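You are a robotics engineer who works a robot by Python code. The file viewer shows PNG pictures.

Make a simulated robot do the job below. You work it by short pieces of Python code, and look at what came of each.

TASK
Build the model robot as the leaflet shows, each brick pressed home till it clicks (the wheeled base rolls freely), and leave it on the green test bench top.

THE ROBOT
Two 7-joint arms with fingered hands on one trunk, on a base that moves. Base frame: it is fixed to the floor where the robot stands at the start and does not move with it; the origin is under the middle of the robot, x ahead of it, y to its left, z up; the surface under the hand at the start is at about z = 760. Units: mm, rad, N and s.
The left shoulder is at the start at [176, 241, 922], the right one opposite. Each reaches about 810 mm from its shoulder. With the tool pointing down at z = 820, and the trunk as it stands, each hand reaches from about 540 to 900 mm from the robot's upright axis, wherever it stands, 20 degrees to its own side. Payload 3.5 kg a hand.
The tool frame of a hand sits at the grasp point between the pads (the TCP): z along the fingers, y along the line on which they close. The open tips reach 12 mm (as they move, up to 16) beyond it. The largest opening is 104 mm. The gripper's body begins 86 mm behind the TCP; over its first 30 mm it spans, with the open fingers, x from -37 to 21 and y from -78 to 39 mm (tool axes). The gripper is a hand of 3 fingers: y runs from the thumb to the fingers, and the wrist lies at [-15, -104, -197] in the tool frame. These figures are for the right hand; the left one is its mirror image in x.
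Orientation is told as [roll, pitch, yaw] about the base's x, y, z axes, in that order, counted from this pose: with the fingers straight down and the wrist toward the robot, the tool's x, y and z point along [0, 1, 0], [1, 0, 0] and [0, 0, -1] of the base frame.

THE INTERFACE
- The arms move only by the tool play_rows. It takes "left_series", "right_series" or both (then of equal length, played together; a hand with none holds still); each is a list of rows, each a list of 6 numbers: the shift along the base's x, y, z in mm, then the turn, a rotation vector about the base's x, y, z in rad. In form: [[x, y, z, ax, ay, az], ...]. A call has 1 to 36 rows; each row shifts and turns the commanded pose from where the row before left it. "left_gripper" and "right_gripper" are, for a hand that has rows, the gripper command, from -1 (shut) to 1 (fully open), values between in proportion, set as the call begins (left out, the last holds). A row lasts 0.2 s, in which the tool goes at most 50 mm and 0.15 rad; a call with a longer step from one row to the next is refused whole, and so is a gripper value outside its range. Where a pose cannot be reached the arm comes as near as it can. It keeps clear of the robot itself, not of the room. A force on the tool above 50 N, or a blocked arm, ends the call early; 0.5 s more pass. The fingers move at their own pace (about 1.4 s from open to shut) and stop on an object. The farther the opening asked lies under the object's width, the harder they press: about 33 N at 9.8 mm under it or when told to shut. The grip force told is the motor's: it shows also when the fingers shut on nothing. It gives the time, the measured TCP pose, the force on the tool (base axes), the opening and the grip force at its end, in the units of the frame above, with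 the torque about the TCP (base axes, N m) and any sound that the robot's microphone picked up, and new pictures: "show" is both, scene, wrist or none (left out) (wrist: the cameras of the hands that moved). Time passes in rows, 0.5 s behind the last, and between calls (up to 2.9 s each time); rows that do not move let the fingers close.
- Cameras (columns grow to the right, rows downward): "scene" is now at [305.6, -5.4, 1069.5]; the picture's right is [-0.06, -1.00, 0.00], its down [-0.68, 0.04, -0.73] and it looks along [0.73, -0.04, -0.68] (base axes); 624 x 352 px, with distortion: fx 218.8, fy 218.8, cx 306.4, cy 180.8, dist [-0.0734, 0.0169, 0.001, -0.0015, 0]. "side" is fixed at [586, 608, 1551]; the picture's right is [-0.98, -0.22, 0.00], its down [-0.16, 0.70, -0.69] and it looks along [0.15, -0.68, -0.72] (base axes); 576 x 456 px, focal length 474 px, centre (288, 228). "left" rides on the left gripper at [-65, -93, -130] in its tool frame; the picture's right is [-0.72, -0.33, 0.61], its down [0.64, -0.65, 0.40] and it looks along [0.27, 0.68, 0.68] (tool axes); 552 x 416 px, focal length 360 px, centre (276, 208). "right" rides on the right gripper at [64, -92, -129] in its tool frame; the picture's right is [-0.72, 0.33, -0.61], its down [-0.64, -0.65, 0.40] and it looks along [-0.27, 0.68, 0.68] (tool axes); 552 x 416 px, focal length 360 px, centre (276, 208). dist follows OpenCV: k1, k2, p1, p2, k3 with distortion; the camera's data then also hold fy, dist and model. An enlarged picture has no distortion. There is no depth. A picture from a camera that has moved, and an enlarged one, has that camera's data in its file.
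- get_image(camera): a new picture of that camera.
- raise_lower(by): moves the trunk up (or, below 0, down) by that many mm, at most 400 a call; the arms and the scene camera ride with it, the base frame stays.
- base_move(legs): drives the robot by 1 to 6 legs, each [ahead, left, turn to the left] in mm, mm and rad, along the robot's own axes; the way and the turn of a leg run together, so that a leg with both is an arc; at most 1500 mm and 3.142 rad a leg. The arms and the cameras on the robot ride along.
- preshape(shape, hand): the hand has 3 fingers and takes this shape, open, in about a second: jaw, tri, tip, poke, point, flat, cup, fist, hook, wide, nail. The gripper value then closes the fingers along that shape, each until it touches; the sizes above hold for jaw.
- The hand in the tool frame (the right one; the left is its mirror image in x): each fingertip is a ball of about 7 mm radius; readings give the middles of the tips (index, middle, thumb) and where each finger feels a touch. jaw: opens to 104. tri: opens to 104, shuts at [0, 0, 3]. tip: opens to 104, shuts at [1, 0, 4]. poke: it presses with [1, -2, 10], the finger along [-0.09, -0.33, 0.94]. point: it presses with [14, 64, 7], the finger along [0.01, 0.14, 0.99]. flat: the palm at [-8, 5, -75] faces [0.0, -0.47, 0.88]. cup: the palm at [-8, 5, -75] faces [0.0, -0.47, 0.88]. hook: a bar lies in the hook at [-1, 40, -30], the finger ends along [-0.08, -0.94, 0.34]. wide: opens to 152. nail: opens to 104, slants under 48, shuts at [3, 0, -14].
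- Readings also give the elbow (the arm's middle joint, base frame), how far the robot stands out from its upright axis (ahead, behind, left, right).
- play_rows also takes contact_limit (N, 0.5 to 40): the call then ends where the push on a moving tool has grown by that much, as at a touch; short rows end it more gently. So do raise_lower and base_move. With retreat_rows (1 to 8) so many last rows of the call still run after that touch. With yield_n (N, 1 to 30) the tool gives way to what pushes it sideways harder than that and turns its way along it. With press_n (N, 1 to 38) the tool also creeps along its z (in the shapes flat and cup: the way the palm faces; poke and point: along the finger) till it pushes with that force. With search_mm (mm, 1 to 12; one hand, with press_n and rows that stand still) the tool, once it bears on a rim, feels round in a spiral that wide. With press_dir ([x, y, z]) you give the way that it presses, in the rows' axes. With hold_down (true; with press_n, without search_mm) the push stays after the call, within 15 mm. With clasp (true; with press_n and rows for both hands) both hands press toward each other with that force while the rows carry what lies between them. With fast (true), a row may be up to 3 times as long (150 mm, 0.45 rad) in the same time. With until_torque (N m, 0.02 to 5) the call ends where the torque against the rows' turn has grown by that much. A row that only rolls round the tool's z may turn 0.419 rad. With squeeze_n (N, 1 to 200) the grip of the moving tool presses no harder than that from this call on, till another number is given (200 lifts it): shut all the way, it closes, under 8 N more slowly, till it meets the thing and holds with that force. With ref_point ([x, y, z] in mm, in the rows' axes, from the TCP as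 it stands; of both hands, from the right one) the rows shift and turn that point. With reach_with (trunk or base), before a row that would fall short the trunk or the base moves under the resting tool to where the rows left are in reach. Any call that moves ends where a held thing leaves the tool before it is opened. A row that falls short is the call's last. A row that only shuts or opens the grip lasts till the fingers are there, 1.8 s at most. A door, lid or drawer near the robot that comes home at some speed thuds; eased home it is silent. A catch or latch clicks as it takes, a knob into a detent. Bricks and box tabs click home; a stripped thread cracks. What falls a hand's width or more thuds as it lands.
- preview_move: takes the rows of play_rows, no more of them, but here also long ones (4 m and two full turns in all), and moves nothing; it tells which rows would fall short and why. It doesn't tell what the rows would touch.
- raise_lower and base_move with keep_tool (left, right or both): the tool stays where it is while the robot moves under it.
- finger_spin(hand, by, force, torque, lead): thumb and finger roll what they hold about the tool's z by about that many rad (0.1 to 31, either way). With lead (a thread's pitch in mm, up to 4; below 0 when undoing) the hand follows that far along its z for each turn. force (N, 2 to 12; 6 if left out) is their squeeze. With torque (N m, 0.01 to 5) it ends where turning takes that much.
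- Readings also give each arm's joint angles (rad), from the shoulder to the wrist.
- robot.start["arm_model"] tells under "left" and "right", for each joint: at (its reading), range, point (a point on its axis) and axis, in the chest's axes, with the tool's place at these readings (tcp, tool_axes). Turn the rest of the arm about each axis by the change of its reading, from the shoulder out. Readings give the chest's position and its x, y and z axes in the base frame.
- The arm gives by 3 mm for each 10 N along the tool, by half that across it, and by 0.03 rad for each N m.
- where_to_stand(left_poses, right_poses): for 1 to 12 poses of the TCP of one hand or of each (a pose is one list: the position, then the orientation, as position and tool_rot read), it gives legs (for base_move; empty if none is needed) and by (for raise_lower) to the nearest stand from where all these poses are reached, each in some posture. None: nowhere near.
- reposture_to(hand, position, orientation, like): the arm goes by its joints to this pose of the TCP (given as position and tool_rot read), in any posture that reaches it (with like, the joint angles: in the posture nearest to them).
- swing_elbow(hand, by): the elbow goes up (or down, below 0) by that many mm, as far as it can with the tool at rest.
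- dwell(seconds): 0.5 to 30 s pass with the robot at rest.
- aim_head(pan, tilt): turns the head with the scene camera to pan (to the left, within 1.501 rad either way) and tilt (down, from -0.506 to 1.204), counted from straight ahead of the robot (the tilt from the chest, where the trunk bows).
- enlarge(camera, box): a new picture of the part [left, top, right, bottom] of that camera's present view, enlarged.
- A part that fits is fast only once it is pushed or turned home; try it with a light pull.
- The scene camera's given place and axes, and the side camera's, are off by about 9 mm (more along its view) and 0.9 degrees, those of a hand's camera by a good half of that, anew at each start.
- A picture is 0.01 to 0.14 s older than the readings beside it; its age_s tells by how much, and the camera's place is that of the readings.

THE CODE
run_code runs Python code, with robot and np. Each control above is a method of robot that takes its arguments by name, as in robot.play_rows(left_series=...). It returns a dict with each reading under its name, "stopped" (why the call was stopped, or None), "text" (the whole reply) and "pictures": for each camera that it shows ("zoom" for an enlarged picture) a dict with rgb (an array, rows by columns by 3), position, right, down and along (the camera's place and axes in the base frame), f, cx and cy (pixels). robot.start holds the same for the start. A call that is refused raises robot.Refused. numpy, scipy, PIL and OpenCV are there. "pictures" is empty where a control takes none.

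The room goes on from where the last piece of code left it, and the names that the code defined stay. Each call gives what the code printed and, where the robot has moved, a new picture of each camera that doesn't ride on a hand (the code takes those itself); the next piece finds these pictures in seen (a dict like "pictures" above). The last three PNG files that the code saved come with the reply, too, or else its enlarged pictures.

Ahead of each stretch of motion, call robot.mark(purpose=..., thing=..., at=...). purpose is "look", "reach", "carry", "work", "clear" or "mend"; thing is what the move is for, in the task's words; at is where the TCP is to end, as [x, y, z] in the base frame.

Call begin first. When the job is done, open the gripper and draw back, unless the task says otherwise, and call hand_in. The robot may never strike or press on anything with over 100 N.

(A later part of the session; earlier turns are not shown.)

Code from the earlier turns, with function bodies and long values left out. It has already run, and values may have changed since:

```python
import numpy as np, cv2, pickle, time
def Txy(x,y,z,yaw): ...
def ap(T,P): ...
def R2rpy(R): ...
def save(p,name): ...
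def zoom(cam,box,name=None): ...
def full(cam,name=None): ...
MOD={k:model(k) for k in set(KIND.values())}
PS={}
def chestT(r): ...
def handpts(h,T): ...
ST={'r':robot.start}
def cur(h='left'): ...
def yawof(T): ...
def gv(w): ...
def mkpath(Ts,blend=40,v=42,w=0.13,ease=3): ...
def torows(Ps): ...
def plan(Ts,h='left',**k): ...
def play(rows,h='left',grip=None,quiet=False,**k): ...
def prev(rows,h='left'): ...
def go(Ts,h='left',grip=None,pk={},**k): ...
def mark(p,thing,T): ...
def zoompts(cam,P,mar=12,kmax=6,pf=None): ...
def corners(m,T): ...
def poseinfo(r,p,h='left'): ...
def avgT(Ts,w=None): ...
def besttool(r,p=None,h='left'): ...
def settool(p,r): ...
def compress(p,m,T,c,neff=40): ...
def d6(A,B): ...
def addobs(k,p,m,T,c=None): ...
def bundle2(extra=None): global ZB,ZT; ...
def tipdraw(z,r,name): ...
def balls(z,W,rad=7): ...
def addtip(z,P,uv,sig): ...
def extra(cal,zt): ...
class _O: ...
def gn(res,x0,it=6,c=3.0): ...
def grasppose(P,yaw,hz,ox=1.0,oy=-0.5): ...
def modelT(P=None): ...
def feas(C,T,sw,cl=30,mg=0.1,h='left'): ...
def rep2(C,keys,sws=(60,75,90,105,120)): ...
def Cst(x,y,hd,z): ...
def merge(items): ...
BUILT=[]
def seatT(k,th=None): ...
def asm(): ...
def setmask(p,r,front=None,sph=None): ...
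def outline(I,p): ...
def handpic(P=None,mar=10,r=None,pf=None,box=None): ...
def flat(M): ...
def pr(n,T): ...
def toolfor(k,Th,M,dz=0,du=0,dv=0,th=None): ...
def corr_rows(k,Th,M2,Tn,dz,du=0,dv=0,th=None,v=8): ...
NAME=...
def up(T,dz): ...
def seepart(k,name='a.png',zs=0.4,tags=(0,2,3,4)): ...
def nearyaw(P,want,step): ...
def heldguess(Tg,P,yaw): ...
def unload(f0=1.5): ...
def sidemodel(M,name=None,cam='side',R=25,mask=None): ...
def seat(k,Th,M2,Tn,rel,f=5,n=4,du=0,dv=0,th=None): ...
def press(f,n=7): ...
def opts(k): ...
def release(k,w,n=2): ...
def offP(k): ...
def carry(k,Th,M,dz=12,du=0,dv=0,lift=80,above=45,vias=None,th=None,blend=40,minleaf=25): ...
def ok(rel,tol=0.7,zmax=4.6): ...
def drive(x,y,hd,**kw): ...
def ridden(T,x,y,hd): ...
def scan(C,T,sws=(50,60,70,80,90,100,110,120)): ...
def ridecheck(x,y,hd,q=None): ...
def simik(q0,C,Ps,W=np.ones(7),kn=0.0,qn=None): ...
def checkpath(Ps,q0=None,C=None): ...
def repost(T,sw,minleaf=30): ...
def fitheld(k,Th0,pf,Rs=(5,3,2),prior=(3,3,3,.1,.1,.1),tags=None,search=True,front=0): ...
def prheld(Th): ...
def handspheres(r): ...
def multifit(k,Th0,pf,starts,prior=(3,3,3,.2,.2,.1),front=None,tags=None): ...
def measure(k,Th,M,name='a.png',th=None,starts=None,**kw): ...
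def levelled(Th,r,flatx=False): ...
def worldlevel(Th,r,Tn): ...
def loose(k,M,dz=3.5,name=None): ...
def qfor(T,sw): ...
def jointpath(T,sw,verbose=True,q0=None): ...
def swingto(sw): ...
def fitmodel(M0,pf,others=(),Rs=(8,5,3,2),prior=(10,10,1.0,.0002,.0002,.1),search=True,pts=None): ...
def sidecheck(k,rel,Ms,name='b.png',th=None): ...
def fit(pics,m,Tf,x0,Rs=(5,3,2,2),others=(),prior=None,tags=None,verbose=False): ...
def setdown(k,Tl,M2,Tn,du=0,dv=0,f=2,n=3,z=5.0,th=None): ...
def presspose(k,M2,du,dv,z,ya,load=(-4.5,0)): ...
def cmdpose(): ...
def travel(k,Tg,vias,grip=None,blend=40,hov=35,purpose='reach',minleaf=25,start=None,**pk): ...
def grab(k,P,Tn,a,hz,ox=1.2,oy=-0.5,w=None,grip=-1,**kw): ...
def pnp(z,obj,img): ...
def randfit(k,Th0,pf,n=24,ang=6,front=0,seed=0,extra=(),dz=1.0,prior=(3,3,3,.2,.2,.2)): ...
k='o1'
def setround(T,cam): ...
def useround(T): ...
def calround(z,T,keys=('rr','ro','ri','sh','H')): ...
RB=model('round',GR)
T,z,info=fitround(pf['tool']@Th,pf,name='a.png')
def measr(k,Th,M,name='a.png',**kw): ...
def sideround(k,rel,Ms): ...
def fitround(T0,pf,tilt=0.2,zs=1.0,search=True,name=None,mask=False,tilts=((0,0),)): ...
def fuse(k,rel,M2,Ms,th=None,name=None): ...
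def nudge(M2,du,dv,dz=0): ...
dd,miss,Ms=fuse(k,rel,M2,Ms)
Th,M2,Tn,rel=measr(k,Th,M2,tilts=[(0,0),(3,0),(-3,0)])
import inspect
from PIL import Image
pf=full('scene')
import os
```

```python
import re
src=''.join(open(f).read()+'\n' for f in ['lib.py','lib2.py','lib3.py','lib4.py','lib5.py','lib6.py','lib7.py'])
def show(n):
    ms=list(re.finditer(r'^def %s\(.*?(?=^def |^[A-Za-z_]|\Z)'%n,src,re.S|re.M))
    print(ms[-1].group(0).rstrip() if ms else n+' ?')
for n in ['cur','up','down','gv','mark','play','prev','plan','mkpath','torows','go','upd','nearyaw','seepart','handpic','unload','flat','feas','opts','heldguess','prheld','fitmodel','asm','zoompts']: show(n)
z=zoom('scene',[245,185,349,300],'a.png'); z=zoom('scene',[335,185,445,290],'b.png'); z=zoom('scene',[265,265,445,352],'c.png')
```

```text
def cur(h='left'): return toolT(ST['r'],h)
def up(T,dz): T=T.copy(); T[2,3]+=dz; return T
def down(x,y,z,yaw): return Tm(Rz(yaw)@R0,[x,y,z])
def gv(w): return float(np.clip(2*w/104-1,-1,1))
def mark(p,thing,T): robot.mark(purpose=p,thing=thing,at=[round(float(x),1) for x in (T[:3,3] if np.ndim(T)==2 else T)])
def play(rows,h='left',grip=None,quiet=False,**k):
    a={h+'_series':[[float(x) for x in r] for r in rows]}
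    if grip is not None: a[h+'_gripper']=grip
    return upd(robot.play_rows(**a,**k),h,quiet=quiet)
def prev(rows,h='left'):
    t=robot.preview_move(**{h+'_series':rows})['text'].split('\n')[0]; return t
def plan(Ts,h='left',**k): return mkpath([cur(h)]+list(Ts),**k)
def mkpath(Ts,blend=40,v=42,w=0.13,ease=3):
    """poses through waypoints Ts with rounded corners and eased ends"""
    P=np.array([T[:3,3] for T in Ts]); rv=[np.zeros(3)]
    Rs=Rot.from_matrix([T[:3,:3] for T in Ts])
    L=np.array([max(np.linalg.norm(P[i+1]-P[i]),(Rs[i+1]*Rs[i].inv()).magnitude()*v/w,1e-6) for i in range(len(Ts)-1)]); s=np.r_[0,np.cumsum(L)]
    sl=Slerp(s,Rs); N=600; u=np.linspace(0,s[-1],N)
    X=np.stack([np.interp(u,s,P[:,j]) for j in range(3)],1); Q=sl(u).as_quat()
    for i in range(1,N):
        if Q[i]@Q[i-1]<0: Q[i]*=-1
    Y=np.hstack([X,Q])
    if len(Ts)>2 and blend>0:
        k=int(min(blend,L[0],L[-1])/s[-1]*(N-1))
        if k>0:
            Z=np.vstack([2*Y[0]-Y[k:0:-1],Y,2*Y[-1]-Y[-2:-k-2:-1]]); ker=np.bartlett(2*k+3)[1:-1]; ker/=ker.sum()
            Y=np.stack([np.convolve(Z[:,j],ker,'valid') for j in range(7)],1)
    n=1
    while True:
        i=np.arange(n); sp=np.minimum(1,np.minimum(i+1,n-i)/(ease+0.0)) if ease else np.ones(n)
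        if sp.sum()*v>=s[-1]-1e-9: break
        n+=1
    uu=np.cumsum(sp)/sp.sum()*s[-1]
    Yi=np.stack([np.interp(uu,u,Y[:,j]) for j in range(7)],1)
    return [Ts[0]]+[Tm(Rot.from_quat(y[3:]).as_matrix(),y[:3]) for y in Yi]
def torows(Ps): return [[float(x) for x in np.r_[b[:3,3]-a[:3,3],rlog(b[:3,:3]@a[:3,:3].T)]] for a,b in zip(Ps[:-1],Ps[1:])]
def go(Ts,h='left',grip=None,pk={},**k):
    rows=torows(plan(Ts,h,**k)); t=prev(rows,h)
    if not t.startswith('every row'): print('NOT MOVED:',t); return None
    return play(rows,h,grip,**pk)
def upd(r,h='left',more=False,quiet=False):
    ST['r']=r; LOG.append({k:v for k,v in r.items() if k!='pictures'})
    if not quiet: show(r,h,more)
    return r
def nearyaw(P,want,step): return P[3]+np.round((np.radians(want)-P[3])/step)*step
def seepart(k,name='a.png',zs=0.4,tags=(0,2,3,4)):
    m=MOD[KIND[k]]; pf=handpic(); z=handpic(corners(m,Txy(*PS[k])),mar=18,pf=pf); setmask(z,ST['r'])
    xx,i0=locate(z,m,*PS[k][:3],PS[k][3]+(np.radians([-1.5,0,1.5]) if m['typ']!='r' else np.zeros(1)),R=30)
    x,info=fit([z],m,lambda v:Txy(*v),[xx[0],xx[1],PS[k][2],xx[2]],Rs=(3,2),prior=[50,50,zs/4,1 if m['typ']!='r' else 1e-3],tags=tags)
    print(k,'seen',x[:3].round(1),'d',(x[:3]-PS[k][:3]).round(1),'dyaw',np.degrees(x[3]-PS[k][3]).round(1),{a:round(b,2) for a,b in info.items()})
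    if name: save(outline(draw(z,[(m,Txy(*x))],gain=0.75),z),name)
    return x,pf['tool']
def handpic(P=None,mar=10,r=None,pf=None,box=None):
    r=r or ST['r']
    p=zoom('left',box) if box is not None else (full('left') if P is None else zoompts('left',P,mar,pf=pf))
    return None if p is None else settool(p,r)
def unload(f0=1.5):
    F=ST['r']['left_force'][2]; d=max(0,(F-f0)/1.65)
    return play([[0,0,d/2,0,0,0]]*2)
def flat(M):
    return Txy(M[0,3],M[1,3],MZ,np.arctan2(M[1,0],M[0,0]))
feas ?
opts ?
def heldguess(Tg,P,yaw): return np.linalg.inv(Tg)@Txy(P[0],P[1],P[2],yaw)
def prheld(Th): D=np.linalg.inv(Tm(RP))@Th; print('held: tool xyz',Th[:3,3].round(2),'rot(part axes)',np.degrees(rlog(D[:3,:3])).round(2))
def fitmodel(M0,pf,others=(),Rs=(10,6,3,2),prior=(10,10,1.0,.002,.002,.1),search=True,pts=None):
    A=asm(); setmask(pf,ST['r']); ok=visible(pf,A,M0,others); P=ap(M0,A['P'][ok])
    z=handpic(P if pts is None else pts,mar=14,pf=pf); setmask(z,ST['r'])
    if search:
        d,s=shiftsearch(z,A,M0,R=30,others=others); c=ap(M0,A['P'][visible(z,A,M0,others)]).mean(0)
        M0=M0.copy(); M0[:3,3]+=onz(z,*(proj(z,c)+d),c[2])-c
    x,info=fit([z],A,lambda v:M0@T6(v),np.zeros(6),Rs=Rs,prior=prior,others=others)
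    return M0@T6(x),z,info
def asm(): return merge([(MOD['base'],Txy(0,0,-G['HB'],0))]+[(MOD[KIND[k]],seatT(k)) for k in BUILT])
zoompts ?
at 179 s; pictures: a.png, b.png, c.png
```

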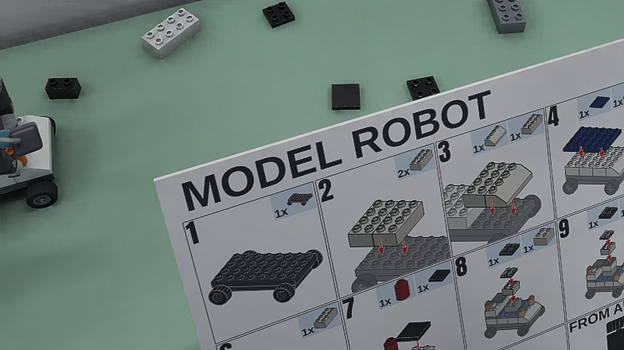

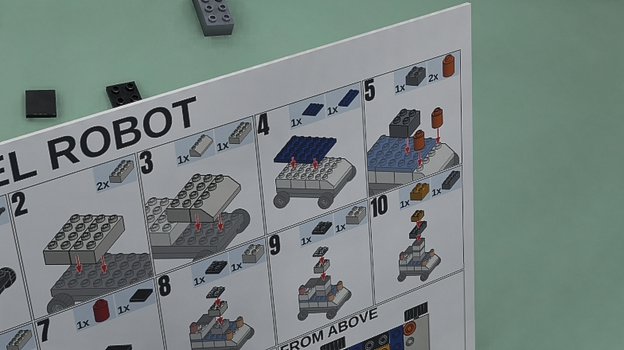

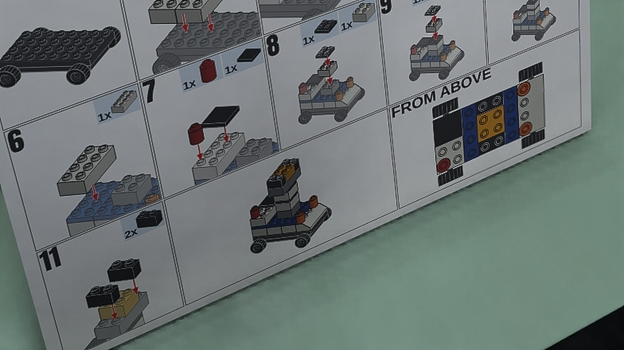

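```python
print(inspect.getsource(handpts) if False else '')
show('handpts'); show('d_wall'); show('d_leaf')
r=ST['r']; C=chestT(r); q0=np.array(r['left_joint angles'])
T0=cur(); Tl=up(T0,75); Ps=mkpath([T0,Tl]); Ql=simik(q0,C,Ps); ql=Ql[-1]
P=offP('o2'); print(P)
X,Y,Hd=r['robot x, y, heading']
for st in [(300,-300,-36),(300,-260,-40),(298,-240,-45),(300,-330,-30),(300,-280,-45),(300,-350,-35)]:
    B=Txy(st[0],st[1],0,np.radians(st[2]))@np.linalg.inv(Txy(X,Y,0,Hd))
    Tr=B@Tl; print(st,'ride',ridecheck(*st,q=ql),'TCP',Tr[:3,3].round(0))
    for yaw in (-20,-35,-50):
        Tg=grasppose(P,np.radians(yaw),18.3,-0.8,-1.5)
        Ps=mkpath([Tr,up(Tg,70),Tg]); print('   ',yaw,checkpath(Ps,q0=ql,C=B@C),'dist',np.linalg.norm(ap(Tg,[15,-104,-197])-ap(B@C,[20,240.5,0])).round(0))
```

```text
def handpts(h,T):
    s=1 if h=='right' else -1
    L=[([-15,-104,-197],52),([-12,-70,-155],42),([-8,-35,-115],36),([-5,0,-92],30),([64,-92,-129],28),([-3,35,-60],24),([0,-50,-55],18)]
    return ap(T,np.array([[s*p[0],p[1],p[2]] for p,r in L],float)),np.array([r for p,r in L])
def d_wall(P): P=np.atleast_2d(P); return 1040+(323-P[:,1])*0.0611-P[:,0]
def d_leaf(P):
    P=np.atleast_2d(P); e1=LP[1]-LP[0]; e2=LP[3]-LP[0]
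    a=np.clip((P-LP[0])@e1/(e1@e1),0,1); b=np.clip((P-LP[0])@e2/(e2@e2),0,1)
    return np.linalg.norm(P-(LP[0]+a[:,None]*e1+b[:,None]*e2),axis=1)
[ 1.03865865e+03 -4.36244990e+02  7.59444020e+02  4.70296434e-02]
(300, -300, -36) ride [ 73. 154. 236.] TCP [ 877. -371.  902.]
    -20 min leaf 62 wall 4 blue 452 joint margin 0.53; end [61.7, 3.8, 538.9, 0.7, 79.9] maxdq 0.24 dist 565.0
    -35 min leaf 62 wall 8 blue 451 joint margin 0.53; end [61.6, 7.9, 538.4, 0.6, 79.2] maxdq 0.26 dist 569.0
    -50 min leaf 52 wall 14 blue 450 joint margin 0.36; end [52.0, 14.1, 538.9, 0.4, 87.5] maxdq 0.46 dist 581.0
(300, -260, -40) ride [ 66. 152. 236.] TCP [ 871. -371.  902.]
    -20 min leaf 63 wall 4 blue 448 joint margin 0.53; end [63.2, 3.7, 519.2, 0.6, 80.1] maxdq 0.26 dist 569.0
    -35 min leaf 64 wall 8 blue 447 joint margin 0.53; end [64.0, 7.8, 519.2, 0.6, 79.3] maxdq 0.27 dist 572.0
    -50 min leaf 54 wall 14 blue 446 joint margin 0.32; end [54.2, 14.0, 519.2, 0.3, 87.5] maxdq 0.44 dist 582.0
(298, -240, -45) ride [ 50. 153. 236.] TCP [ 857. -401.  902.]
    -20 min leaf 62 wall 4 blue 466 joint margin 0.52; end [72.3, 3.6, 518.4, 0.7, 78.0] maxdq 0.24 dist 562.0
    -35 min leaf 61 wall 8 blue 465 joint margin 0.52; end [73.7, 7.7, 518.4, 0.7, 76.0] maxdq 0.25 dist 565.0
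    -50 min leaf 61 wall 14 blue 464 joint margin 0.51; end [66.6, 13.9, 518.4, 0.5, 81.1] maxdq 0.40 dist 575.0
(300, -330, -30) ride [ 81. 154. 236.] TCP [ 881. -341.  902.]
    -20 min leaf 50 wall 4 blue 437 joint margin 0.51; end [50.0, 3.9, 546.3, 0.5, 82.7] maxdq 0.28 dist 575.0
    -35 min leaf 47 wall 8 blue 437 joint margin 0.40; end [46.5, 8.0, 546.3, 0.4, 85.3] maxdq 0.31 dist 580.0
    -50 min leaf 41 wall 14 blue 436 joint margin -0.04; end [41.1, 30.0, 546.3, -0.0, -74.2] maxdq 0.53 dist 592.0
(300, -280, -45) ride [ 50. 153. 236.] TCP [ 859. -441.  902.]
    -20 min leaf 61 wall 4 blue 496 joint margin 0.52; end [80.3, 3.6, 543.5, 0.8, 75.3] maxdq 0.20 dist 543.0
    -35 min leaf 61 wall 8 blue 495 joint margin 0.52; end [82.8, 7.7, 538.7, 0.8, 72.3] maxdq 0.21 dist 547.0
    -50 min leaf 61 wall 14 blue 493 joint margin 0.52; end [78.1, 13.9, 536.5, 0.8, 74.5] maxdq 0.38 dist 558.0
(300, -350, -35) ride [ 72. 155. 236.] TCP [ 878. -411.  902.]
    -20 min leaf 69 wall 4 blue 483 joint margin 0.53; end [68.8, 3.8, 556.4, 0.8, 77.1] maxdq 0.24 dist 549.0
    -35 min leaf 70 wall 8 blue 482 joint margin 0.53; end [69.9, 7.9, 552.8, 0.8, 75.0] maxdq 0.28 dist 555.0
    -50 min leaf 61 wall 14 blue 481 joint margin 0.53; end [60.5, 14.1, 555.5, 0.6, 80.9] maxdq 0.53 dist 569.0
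at 179 s; pictures: none, as the robot has not moved
```

```python
BUILT.append('o1'); M=flat(M2); MOD['round']=RB
k='o1'; mark('clear',NAME[k],up(cur(),80)); unload()
play([[0,0,0.7,0,0,0]]*2,grip=gv(27),squeeze_n=200,quiet=True)
go([up(cur(),78)],v=30)
k='o2'; P=offP(k); Tg=grasppose(P,np.radians(-40),18.3,-0.8,-1.5)
mark('reach',NAME[k],Tg); drive(298,-245,-45)
r=travel(k,Tg,[],hov=35)
pf=handpic(); T,z,info=fitround(Txy(*PS[k]),pf,tilt=1e-4,zs=0.1,name='a.png'); MOD['round']=RB; pr('o2',T); print(info); Image.fromarray(pf['rgb']).save('b.png')
```

```text
Traceback (most recent call last):
  File "code136", line 2, in <module>
    k='o1'; mark('clear',NAME[k],up(cur(),80)); unload()
                                                ~~~~~~^^
TypeError: show() takes 1 positional argument but 3 were given
at 180 s; pictures: scene, side
```

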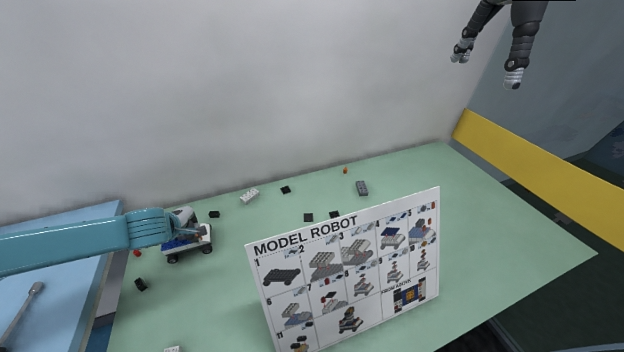

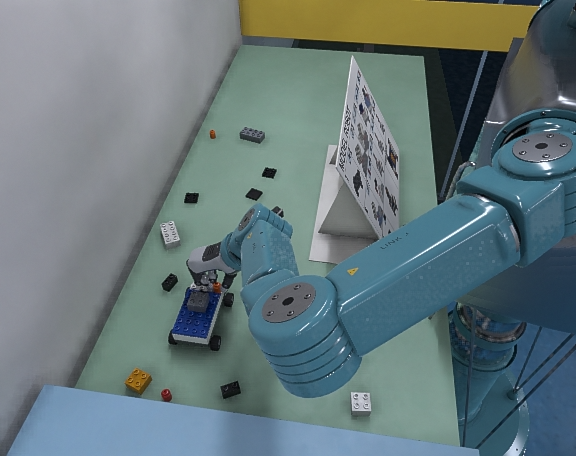

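```python
srcof=show
ms=list(re.finditer(r'^def show\(.*?(?=^def |^[A-Za-z_]|\Z)',src,re.S|re.M)); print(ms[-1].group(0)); exec(ms[-1].group(0))
show(ST['r'],'left',False); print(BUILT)
```

```text
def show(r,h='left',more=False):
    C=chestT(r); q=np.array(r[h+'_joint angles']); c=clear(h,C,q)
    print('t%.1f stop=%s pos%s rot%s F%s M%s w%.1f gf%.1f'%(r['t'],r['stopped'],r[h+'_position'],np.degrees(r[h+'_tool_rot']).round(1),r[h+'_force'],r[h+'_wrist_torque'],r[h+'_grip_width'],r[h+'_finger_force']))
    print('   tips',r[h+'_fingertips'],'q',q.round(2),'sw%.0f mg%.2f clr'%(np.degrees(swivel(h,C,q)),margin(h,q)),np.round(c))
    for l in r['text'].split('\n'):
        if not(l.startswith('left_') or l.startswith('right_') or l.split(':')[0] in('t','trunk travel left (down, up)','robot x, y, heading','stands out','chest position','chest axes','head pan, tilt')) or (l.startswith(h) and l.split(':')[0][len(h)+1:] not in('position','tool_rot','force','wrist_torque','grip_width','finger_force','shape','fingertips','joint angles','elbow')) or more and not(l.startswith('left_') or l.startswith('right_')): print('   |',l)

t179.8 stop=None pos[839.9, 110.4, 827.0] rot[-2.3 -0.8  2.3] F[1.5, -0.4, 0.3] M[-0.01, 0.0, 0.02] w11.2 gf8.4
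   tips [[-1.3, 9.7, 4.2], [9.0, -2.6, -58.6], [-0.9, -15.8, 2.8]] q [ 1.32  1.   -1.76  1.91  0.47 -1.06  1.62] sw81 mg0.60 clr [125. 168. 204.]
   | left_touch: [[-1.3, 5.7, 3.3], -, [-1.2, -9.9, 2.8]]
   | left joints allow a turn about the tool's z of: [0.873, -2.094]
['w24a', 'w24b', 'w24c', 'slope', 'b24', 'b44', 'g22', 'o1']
at 180 s; pictures: none, as the robot has not moved
```

```python
play([[0,0,0.7,0,0,0]]*2,grip=gv(27),squeeze_n=200,quiet=True)
go([up(cur(),78)],v=30)
k='o2'; P=offP(k); Tg=grasppose(P,np.radians(-40),18.3,-0.8,-1.5)
mark('reach',NAME[k],Tg); drive(298,-245,-45)
r=travel(k,Tg,[],hov=35)
pf=handpic(); T,z,info=fitround(Txy(*PS[k]),pf,tilt=1e-4,zs=0.1,name='a.png'); MOD['round']=RB; pr('o2',T); print(info); Image.fromarray(pf['rgb']).save('b.png')
```

```text
t182.8 stop=None pos[840.9, 108.1, 907.0] rot[-2.2 -0.8  2.4] F[-0.2, 0.1, -0.1] M[-0.04, -0.01, 0.01] w26.2 gf0.0
   tips [[-0.3, 21.4, 3.6], [9.0, -3.5, -47.2], [0.5, -20.3, 2.9]] q [ 1.45  1.07 -1.66  2.05  0.65 -1.19  1.5 ] sw85 mg0.46 clr [111. 169. 237.]
   | left joints allow a turn about the tool's z of: [0.873, -1.92]
leg [ 110. -163.] -0.557
t185.0 stop=None pos[861.8, -396.5, 905.1] rot[ -2.2  -0.9 -29. ] F[0.0, -0.4, -0.3] M[0.01, 0.01, -0.01] w26.2 gf0.0
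   tips [[-0.3, 21.4, 3.6], [9.0, -3.5, -47.2], [0.5, -20.3, 2.9]] q [ 1.45  1.07 -1.66  2.05  0.65 -1.19  1.5 ] sw85 mg0.46 clr [ 55. 182. 460.]
   | t: 185.0
   | trunk travel left (down, up): [-307.0, 447.0]
   | robot x, y, heading: [303.0, -248.0, -0.775]
   | stands out: [551.0, 240.0, 558.0, 514.0]
   | chest position: [333.5, -276.4, 1212.5]
   | chest axes: [[0.7077, -0.6958, -0.1224], [0.7011, 0.713, 0.0002], [0.0871, -0.0859, 0.9925]]
   | head pan, tilt: [-0.058, 0.745]
min leaf 66 wall 11 blue 460 joint margin 0.52; end [90.2, 10.7, 519.4, 0.8, 77.1] maxdq 0.26
t186.8 stop=None pos[1040.2, -436.7, 814.4] rot[  0.2   0.1 -40.2] F[-0.2, 0.3, 0.3] M[-0.04, -0.02, -0.01] w26.2 gf0.1
   tips [[-0.3, 21.4, 3.6], [9.0, -3.5, -47.2], [0.5, -20.3, 2.9]] q [ 1.36  0.69 -1.7   0.88  1.27 -0.55  0.5 ] sw78 mg0.85 clr [ 91.   9. 520.]
   | left joints allow a turn about the tool's z of: [0.0, -1.047]
o2 [1038.84 -434.93  759.36] [0.   0.   2.69]
{'n': 177, 'nvis': 198, 'med': 0.2536886458379745, 'inl': 0.96045197740113}
at 187 s; pictures: scene, side, a.png, b.png
```

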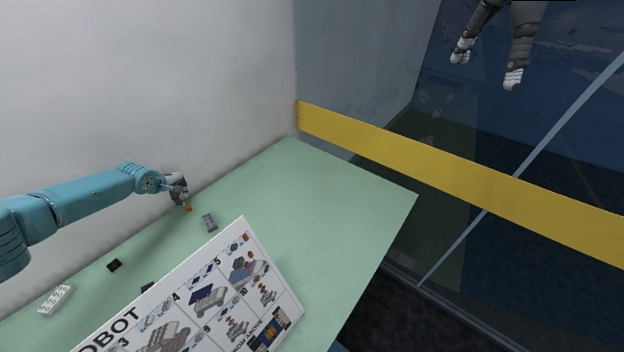

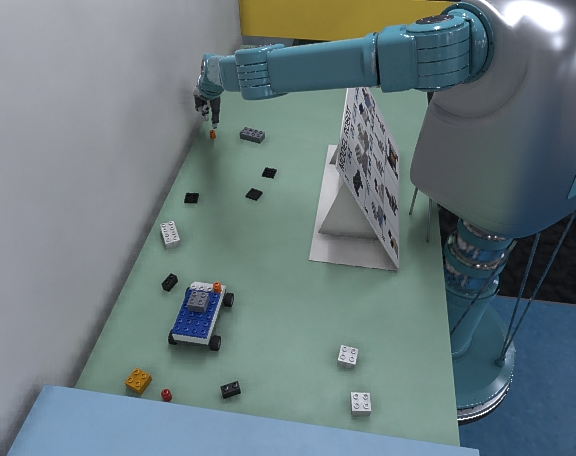

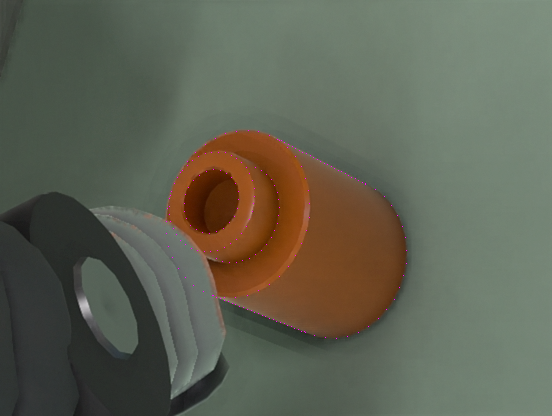

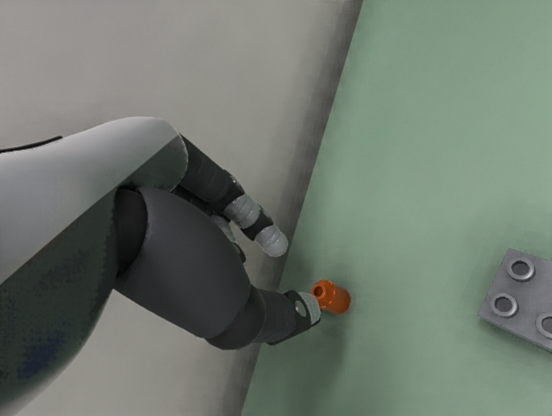

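```python
k='o2'; Pp=np.r_[T[:3,3],0.]; a=np.radians(-40); Tn=pf['tool']
Th=grab(k,Pp,Tn,a,18.3,-0.8,-1.5,squeeze_n=6)
pf=handpic(); Tr,z,info=fitround(pf['tool']@Th,pf,name='a.png'); MOD['round']=RB; Th=np.linalg.inv(pf['tool'])@Tr; prheld(Th); pr('o2',Tr); print(info)
```

```text
t189.5 stop=None pos[1041.6, -434.5, 775.8] rot[  0.1   0.1 -40.1] F[0.4, -1.0, -0.1] M[-0.05, 0.01, -0.01] w8.9 gf5.8
   tips [[0.2, 11.1, 4.6], [9.2, -4.4, -52.9], [0.4, -14.8, 3.3]] q [ 1.27  0.6  -1.66  0.7   1.34 -0.47  0.38] sw78 mg0.67 clr [ 73.   8. 520.]
   | left_mean force: [0.08, 0.22, 0.15]
   | left_touch: [[-1.5, 7.3, 5.5], -, [-0.4, -8.9, 3.0]]
   | left joints allow a turn about the tool's z of: [0.0, 0.0]
held: tool xyz [-2.06 -1.31 16.87] yaw 0.00 tilt about tool x 1.20, tool y -0.47
o2 [1039.41 -435.81  759.77] [ -0.33   1.31 -40.08]
{'n': 138, 'nvis': 193, 'med': 0.3072629667589225, 'inl': 0.9057971014492754}
at 190 s; pictures: scene, side, a.png
```

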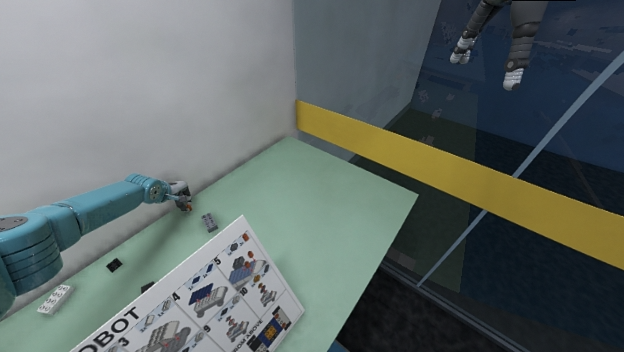

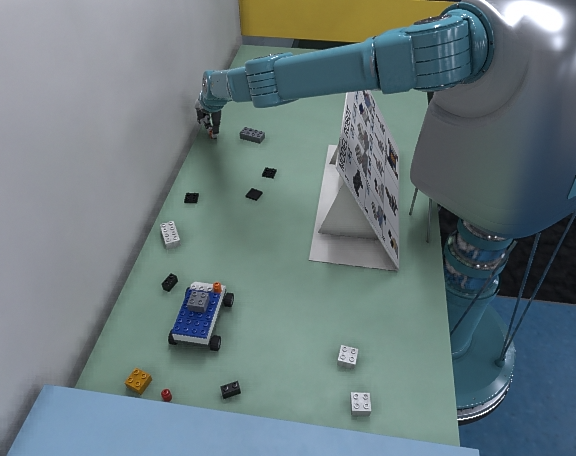

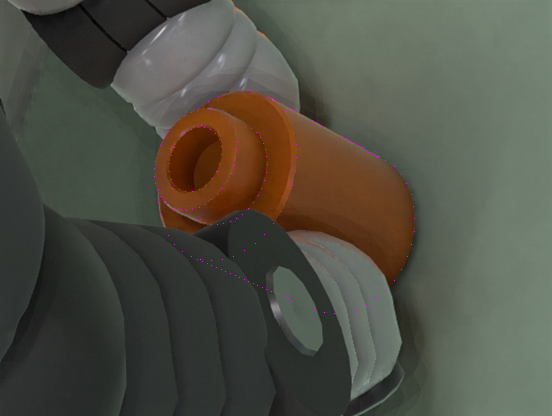

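```python
def unridden(T,x,y,hd):
    X,Y,Hd=ST['r']['robot x, y, heading']; return Txy(X,Y,0,Hd)@np.linalg.inv(Txy(x,y,0,np.radians(hd)))@T
P1=(281,-55,-13)
def roundtool(k,Th,M,yaw,dz,du=0,dv=0):
    """tool pose that stands the round upright over its seat, the tool at about this yaw"""
    best=None
    for th in np.radians(np.arange(0,360,0.5)):
        T=toolfor(k,Th,M,dz,du,dv,th); e=abs((R2rpy(T[:3,:3])[2]-np.radians(yaw)+np.pi)%(2*np.pi)-np.pi)
        if best is None or e<best[0]: best=(e,th,T)
    return best[1],best[2]
th,Tg=roundtool(k,Th,M,2.4,12,du=1); print(np.degrees(th)); pr('Tg',Tg)
Th_=unridden(up(Tg,65),*P1); pr('ride pose',Th_)
Ps=plan([up(cur(),45),Th_],blend=35,v=36); print(checkpath(Ps)); Q=simik(ST['r']['left_joint angles'],chestT(ST['r']),Ps); print(ridecheck(*P1,q=Q[-1]), prev(torows(Ps)))
mark('carry',NAME[k],toolfor(k,Th,M,0,th=th)); r=play(torows(Ps))
if r['stopped'] is None and r['left_grip_width']>7:
    drive(*P1)
    Ps=plan([up(Tg,25),Tg],blend=15,v=22); print(checkpath(Ps)); play(torows(Ps))
    Th,M2,Tn,rel=measr(k,Th,M)
```

```text
89.5
Tg [886.25 108.39 839.41] [178.8   -0.47  92.32]
ride pose [ 904.72 -424.22  904.41] [178.8   -0.47  60.91]
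min leaf 79 wall 8 blue 490 joint margin 0.68; end [93.1, 141.5, 490.2, 0.7, 84.2] maxdq 0.25
[ 93. 106. 244.] every row is in reach
t191.6 stop=None pos[905.2, -424.9, 904.6] rot[  0.2  -1.7 -28.8] F[0.5, -0.4, -0.2] M[0.0, 0.0, -0.01] w8.1 gf6.2
   tips [[0.2, 11.1, 4.6], [8.1, -1.8, -59.2], [-1.0, -14.5, 3.0]] q [ 1.5   0.96 -1.68  1.84  0.7  -1.15  1.4 ] sw85 mg0.68 clr [ 91. 143. 489.]
   | left_touch: [[-1.5, 5.8, 4.5], -, [-1.4, -9.7, 3.4]]
   | left joints allow a turn about the tool's z of: [2.443, -2.269]
leg [-114.  161.] 0.548
t193.8 stop=None pos[886.1, 102.6, 904.3] rot[ 0.1 -1.5  2.5] F[0.3, 0.1, 0.4] M[-0.01, 0.01, 0.0] w8.1 gf5.6
   tips [[0.2, 11.1, 4.6], [8.1, -1.8, -59.2], [-1.0, -14.5, 3.0]] q [ 1.5   0.96 -1.68  1.84  0.71 -1.15  1.4 ] sw85 mg0.68 clr [139. 124. 250.]
   | t: 193.8
   | left_touch: [[-2.0, 7.0, 3.6], -, [-0.3, -8.8, 3.0]]
   | trunk travel left (down, up): [-306.0, 448.0]
   | robot x, y, heading: [279.5, -58.3, -0.232]
   | stands out: [595.0, 240.0, 540.0, 513.0]
   | chest position: [322.0, -66.6, 1212.5]
   | chest axes: [[0.9661, -0.2271, -0.1225], [0.2288, 0.9735, -0.0005], [0.1193, -0.0275, 0.9925]]
   | head pan, tilt: [-0.058, 0.745]
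min leaf 139 wall 123 blue 221 joint margin 0.69; end [150.2, 122.8, 220.9, 0.8, 81.9] maxdq 0.04
t195.3 stop=None pos[886.9, 106.8, 841.0] rot[ 0.3 -1.   2.5] F[0.1, 0.0, 0.0] M[0.03, 0.05, -0.02] w8.1 gf5.4
   tips [[-1.2, 11.3, 4.1], [8.1, -1.8, -59.2], [-1.0, -14.5, 3.0]] q [ 1.36  0.92 -1.7   1.72  0.59 -1.04  1.46] sw83 mg0.79 clr [150. 123. 220.]
   | left_touch: [[-1.7, 7.2, 4.3], -, [-1.9, -8.9, 2.7]]
   | left joints allow a turn about the tool's z of: [0.698, -2.094]
held: tool xyz [-2.29 -1.13 17.42] yaw 0.00 tilt about tool x 0.57, tool y -0.44
M [859.52 147.87 792.26] [-0.000e+00  1.000e-02 -8.712e+01]
fits {'n': 143, 'nvis': 193, 'med': 0.27, 'inl': 0.93} {'n': 1255, 'nvis': 1401, 'med': 0.36, 'inl': 0.91}
part rel. seat (u,v,z) [ 3.73  0.   12.1 ] [ 0.4  -0.11 -0.36]
at 195 s; pictures: scene, side, a.png
```

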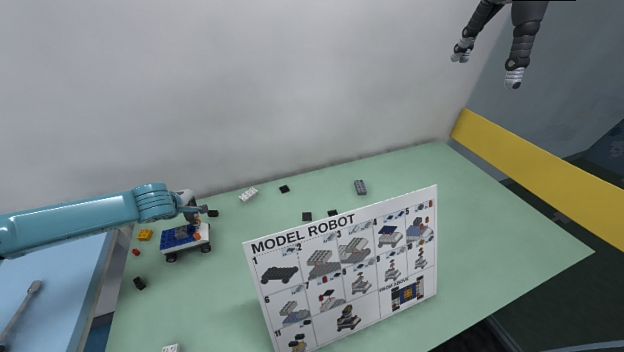

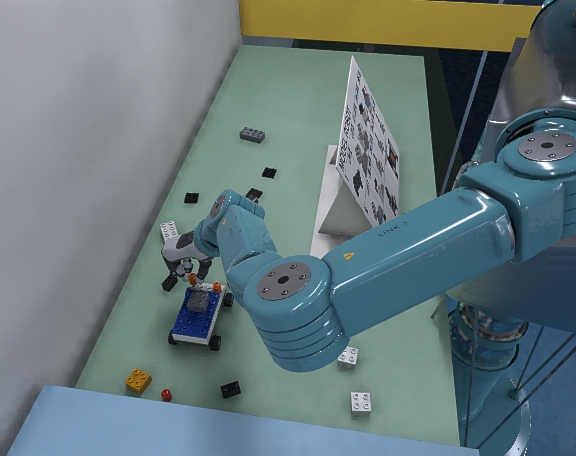

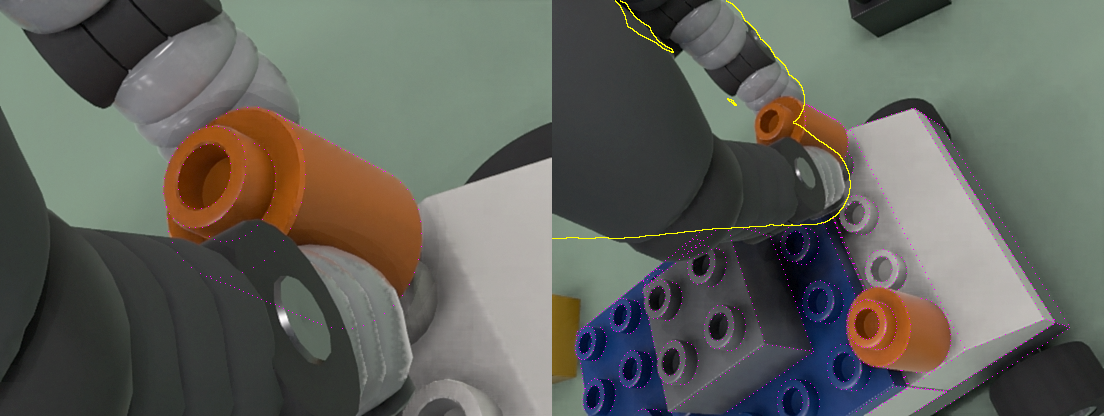

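```python
Ms=sidemodel(M,name=None); dd,miss,Ms=fuse(k,rel,M2,Ms,name='b.png'); MOD['round']=RB; d=sideround(k,rel,Ms); MOD['round']=RB
```

```text
side M [861.52 148.34 791.3 ] [  0.     0.   -87.18]
{'n': 2387, 'nvis': 2487, 'med': 0.43, 'inl': 0.9}
fused: depth change -1.22 miss 0.08 -> [ 4.16 -0.68 13.02] side fits 0.9 0.92 96
side says move (u,v) [ 1.07 -0.21] {'n': 184, 'nvis': 197, 'med': 0.39, 'inl': 0.93}
at 195 s; pictures: b.png
```

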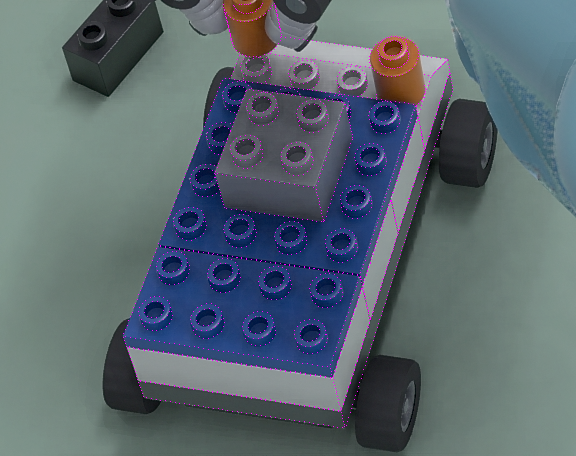

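```python
mark('carry',NAME[k],toolfor(k,Th,M2,3.6,th=th))
r=play([nudge(M2,-1.8,0.4,-2.5),nudge(M2,-1.1,0.2,-3.3),nudge(M2,0,0,-2.0)])
Th,M2,Tn,rel=measr(k,Th,M2); dd,miss,Ms=fuse(k,rel,M2,Ms,name='b.png'); MOD['round']=RB
```

```text
t196.3 stop=None pos[888.3, 111.0, 831.4] rot[ 0.3 -1.   2.5] F[0.4, -0.4, -0.5] M[-0.01, -0.02, -0.01] w8.1 gf5.8
   tips [[-1.2, 11.3, 4.1], [8.1, -1.8, -59.2], [-1.0, -14.5, 3.0]] q [ 1.35  0.92 -1.7   1.7   0.58 -1.02  1.46] sw82 mg0.81 clr [156. 121. 214.]
   | left_touch: [[-1.6, 7.3, 3.7], -, [-1.2, -9.3, 2.5]]
   | left joints allow a turn about the tool's z of: [0.698, -2.094]
held: tool xyz [-2.4  -1.33 17.18] yaw 0.00 tilt about tool x 0.59, tool y -0.39
M [859.5  149.26 791.85] [ -0.     0.   -87.13]
fits {'n': 142, 'nvis': 193, 'med': 0.25, 'inl': 0.94} {'n': 1185, 'nvis': 1359, 'med': 0.39, 'inl': 0.91}
part rel. seat (u,v,z) [0.95 1.4  4.47] [ 0.41 -0.08 -0.38]
fused: depth change -0.74 miss 0.09 -> [1.21 0.99 5.02] side fits 0.91 0.92 181
at 196 s; pictures: scene, side, a.png, b.png
```

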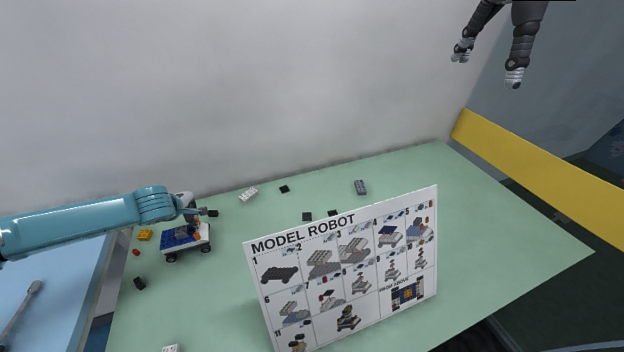

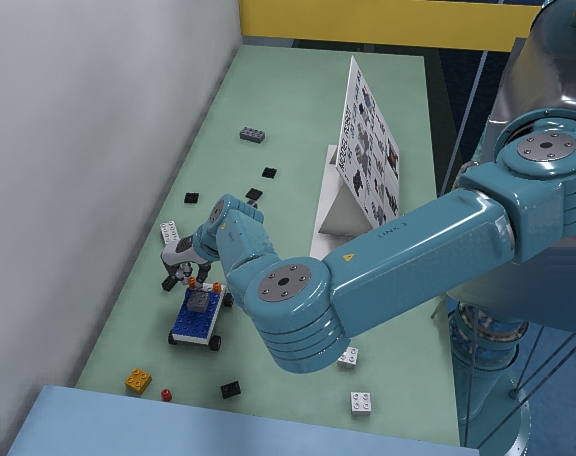

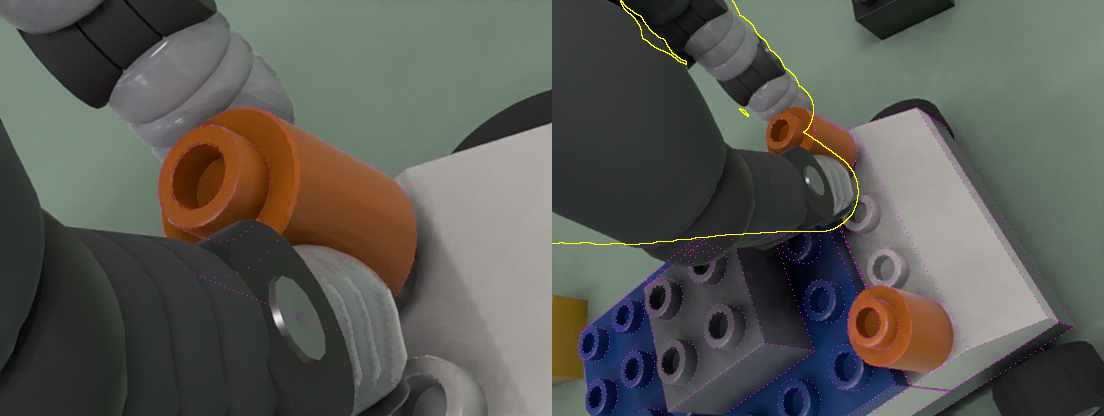

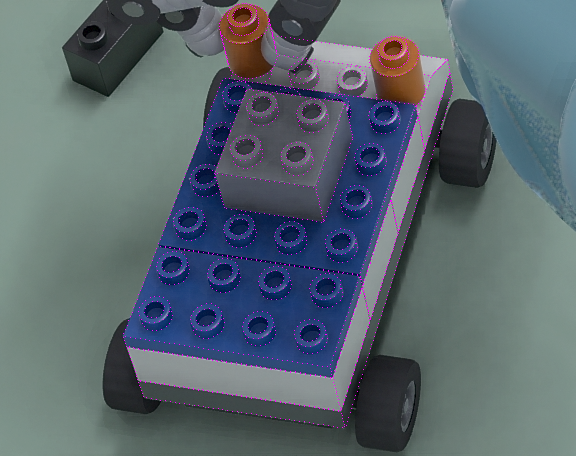

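```python
mark('work',NAME[k],toolfor(k,Th,M2,0,th=th))
r=play([nudge(M2,-1.05,-1.1,0),[0]*6,[0]*6,[0]*6],press_n=2,press_dir=[0,0,-1],squeeze_n=8)
Th,M2,Tn,rel=measr(k,Th,M2); dd,miss,Ms=fuse(k,rel,M2,Ms,name='b.png'); MOD['round']=RB
```

```text
t197.3 stop=None pos[886.7, 112.7, 830.0] rot[ 0.3 -1.   2.5] F[-0.4, 0.2, 2.4] M[-0.05, 0.0, -0.01] w8.1 gf8.2
   tips [[-1.2, 11.3, 4.1], [8.1, -1.8, -59.2], [-2.0, -13.9, 3.3]] q [ 1.34  0.92 -1.7   1.7   0.57 -1.01  1.46] sw82 mg0.81 clr [156. 122. 212.]
   | left_mean force: [-0.44, -0.11, 0.59]
   | left_touch: [[-1.9, 7.3, 4.1], -, [-1.0, -9.0, 2.7]]
   | left joints allow a turn about the tool's z of: [0.698, -2.094]
held: tool xyz [-2.87 -0.9  17.12] yaw 0.02 tilt about tool x 1.04, tool y -1.41
M [859.83 148.58 792.31] [-0.00e+00  1.00e-02 -8.71e+01]
fits {'n': 141, 'nvis': 193, 'med': 0.25, 'inl': 0.91} {'n': 1240, 'nvis': 1392, 'med': 0.37, 'inl': 0.91}
part rel. seat (u,v,z) [-0.22  0.51  2.44] [-0.   -1.12 -0.44]
fused: depth change -0.97 miss 0.13 -> [ 0.12 -0.04  3.16] side fits 0.9 0.83 172
at 197 s; pictures: scene, side, a.png, b.png
```

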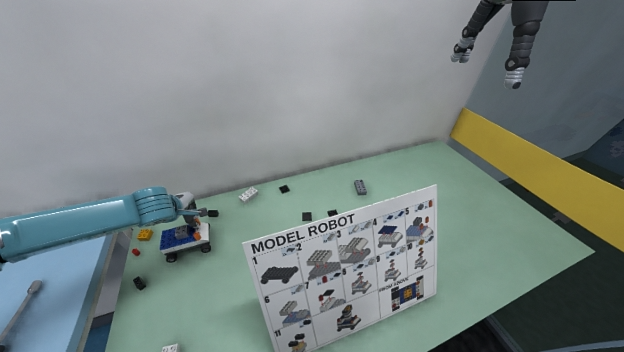

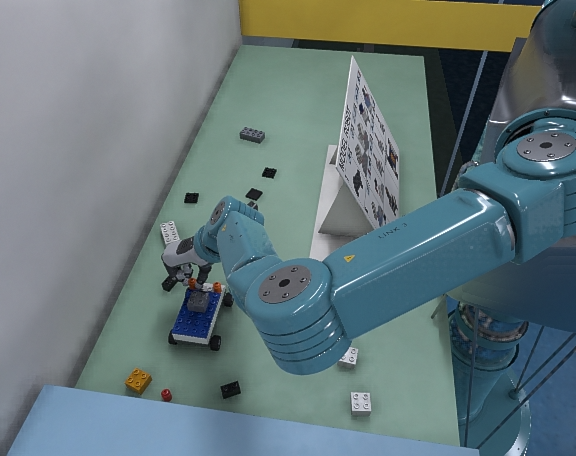

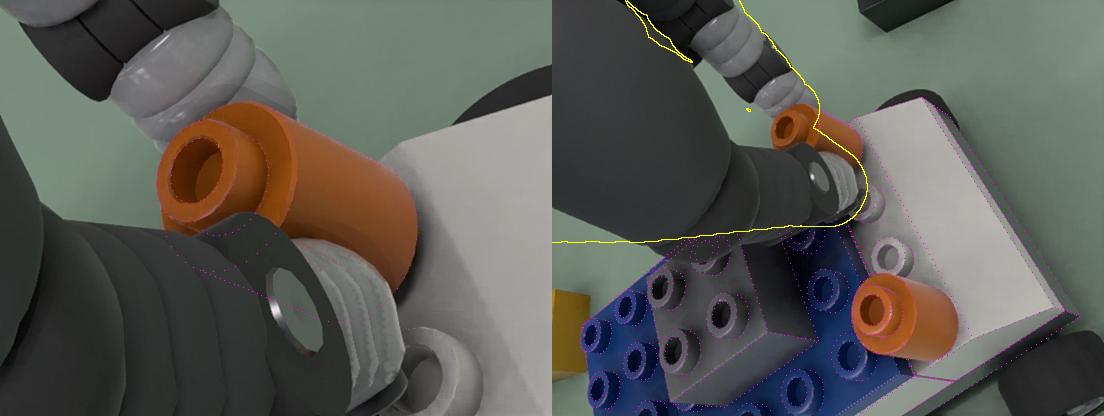

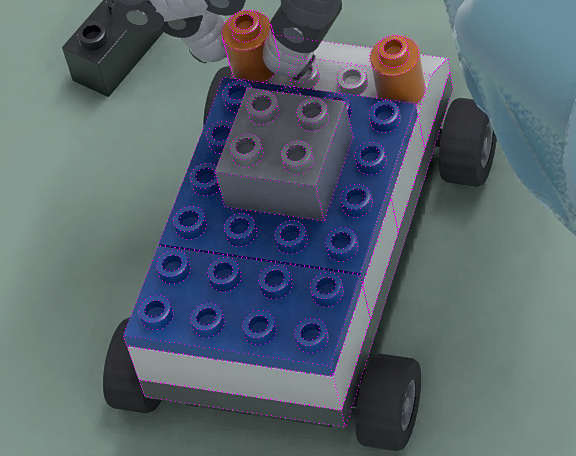

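```python
r=press(8,7)
Th,M2,Tn,rel=measr(k,Th,M2); dd,miss,Ms=fuse(k,rel,M2,Ms,name='b.png'); MOD['round']=RB
```

```text
t198.9 stop=None pos[885.4, 110.7, 827.6] rot[ 0.2 -1.1  2.5] F[-1.0, 0.0, 6.8] M[-0.03, 0.07, -0.02] w8.2 gf8.4
   tips [[-1.2, 11.3, 4.1], [8.1, -1.8, -59.2], [-2.0, -13.9, 3.3]] q [ 1.33  0.91 -1.7   1.7   0.56 -1.01  1.46] sw82 mg0.82 clr [157. 121. 212.]
   | left_mean force: [-0.86, -0.15, 5.78]
   | left_touch: [[-2.3, 6.8, 3.3], -, [-1.8, -11.9, 5.5]]
   | left joints allow a turn about the tool's z of: [0.698, -2.094]
held: tool xyz [-2.95 -0.8  16.84] yaw 0.03 tilt about tool x 1.15, tool y -2.12
M [858.86 146.4  792.51] [-0.000e+00  1.000e-02 -8.706e+01]
fits {'n': 140, 'nvis': 192, 'med': 0.27, 'inl': 0.91} {'n': 1233, 'nvis': 1375, 'med': 0.41, 'inl': 0.91}
part rel. seat (u,v,z) [-0.24  0.56  0.2 ] [-0.05 -1.93 -0.47]
fused: depth change -1.02 miss 0.14 -> [ 0.12 -0.02  0.96] side fits 0.9 0.89 179
at 199 s; pictures: scene, side, a.png, b.png
```

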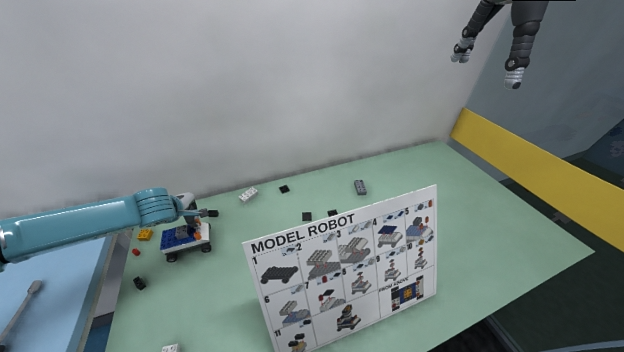

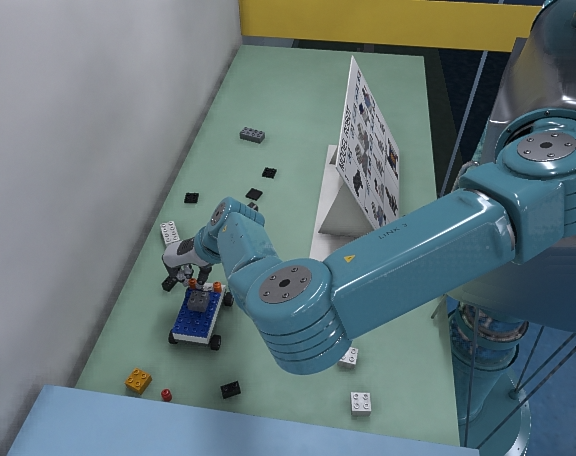

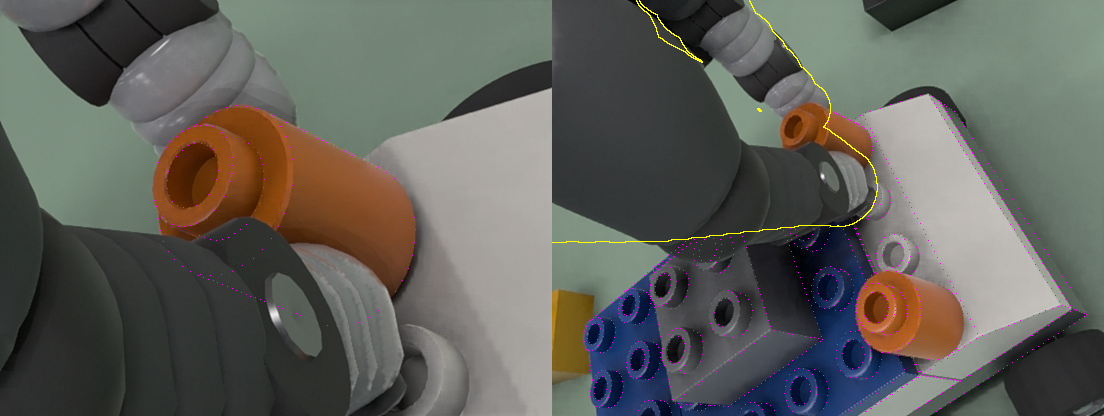

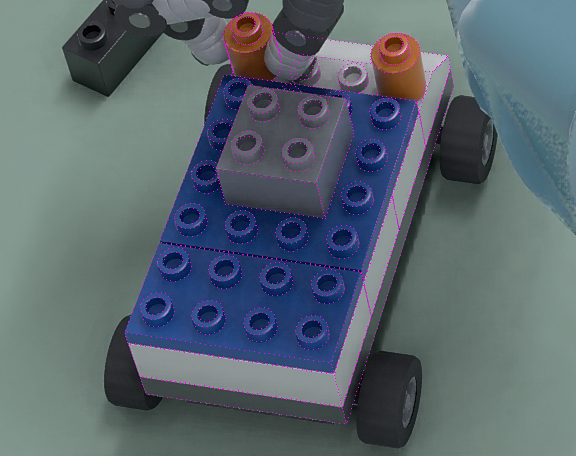

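```python
r=press(9,5)
Th,M2,Tn,rel=measr(k,Th,M2); dd,miss,Ms=fuse(k,rel,M2,Ms,name='b.png'); MOD['round']=RB
```

```text
t200.1 stop=None pos[885.3, 110.9, 827.3] rot[ 0.5 -1.2  2.4] F[-0.7, 0.0, 8.6] M[-0.06, 0.09, -0.03] w9.6 gf8.8
   tips [[-1.3, 11.2, 3.2], [8.1, -1.8, -59.2], [-2.0, -13.9, 3.3]] q [ 1.33  0.91 -1.7   1.7   0.56 -1.01  1.46] sw82 mg0.82 clr [156. 121. 212.]
   | left_mean force: [-1.86, -0.18, 8.46]
   | left_touch: [[-2.4, 7.5, 4.3], -, [-3.2, -11.7, 6.7]]
   | left joints allow a turn about the tool's z of: [0.698, -2.094]
held: tool xyz [-3.78 -0.84 16.61] yaw 0.07 tilt about tool x 1.41, tool y -3.72
M [858.98 146.04 792.31] [-0.000e+00  1.000e-02 -8.703e+01]
fits {'n': 139, 'nvis': 191, 'med': 0.24, 'inl': 0.94} {'n': 1237, 'nvis': 1378, 'med': 0.43, 'inl': 0.91}
part rel. seat (u,v,z) [-0.14  0.44  0.05] [-0.2  -3.26 -0.56]
fused: depth change -1.00 miss 0.09 -> [ 0.21 -0.13  0.79] side fits 0.91 0.84 181
at 200 s; pictures: scene, side, a.png, b.png
```

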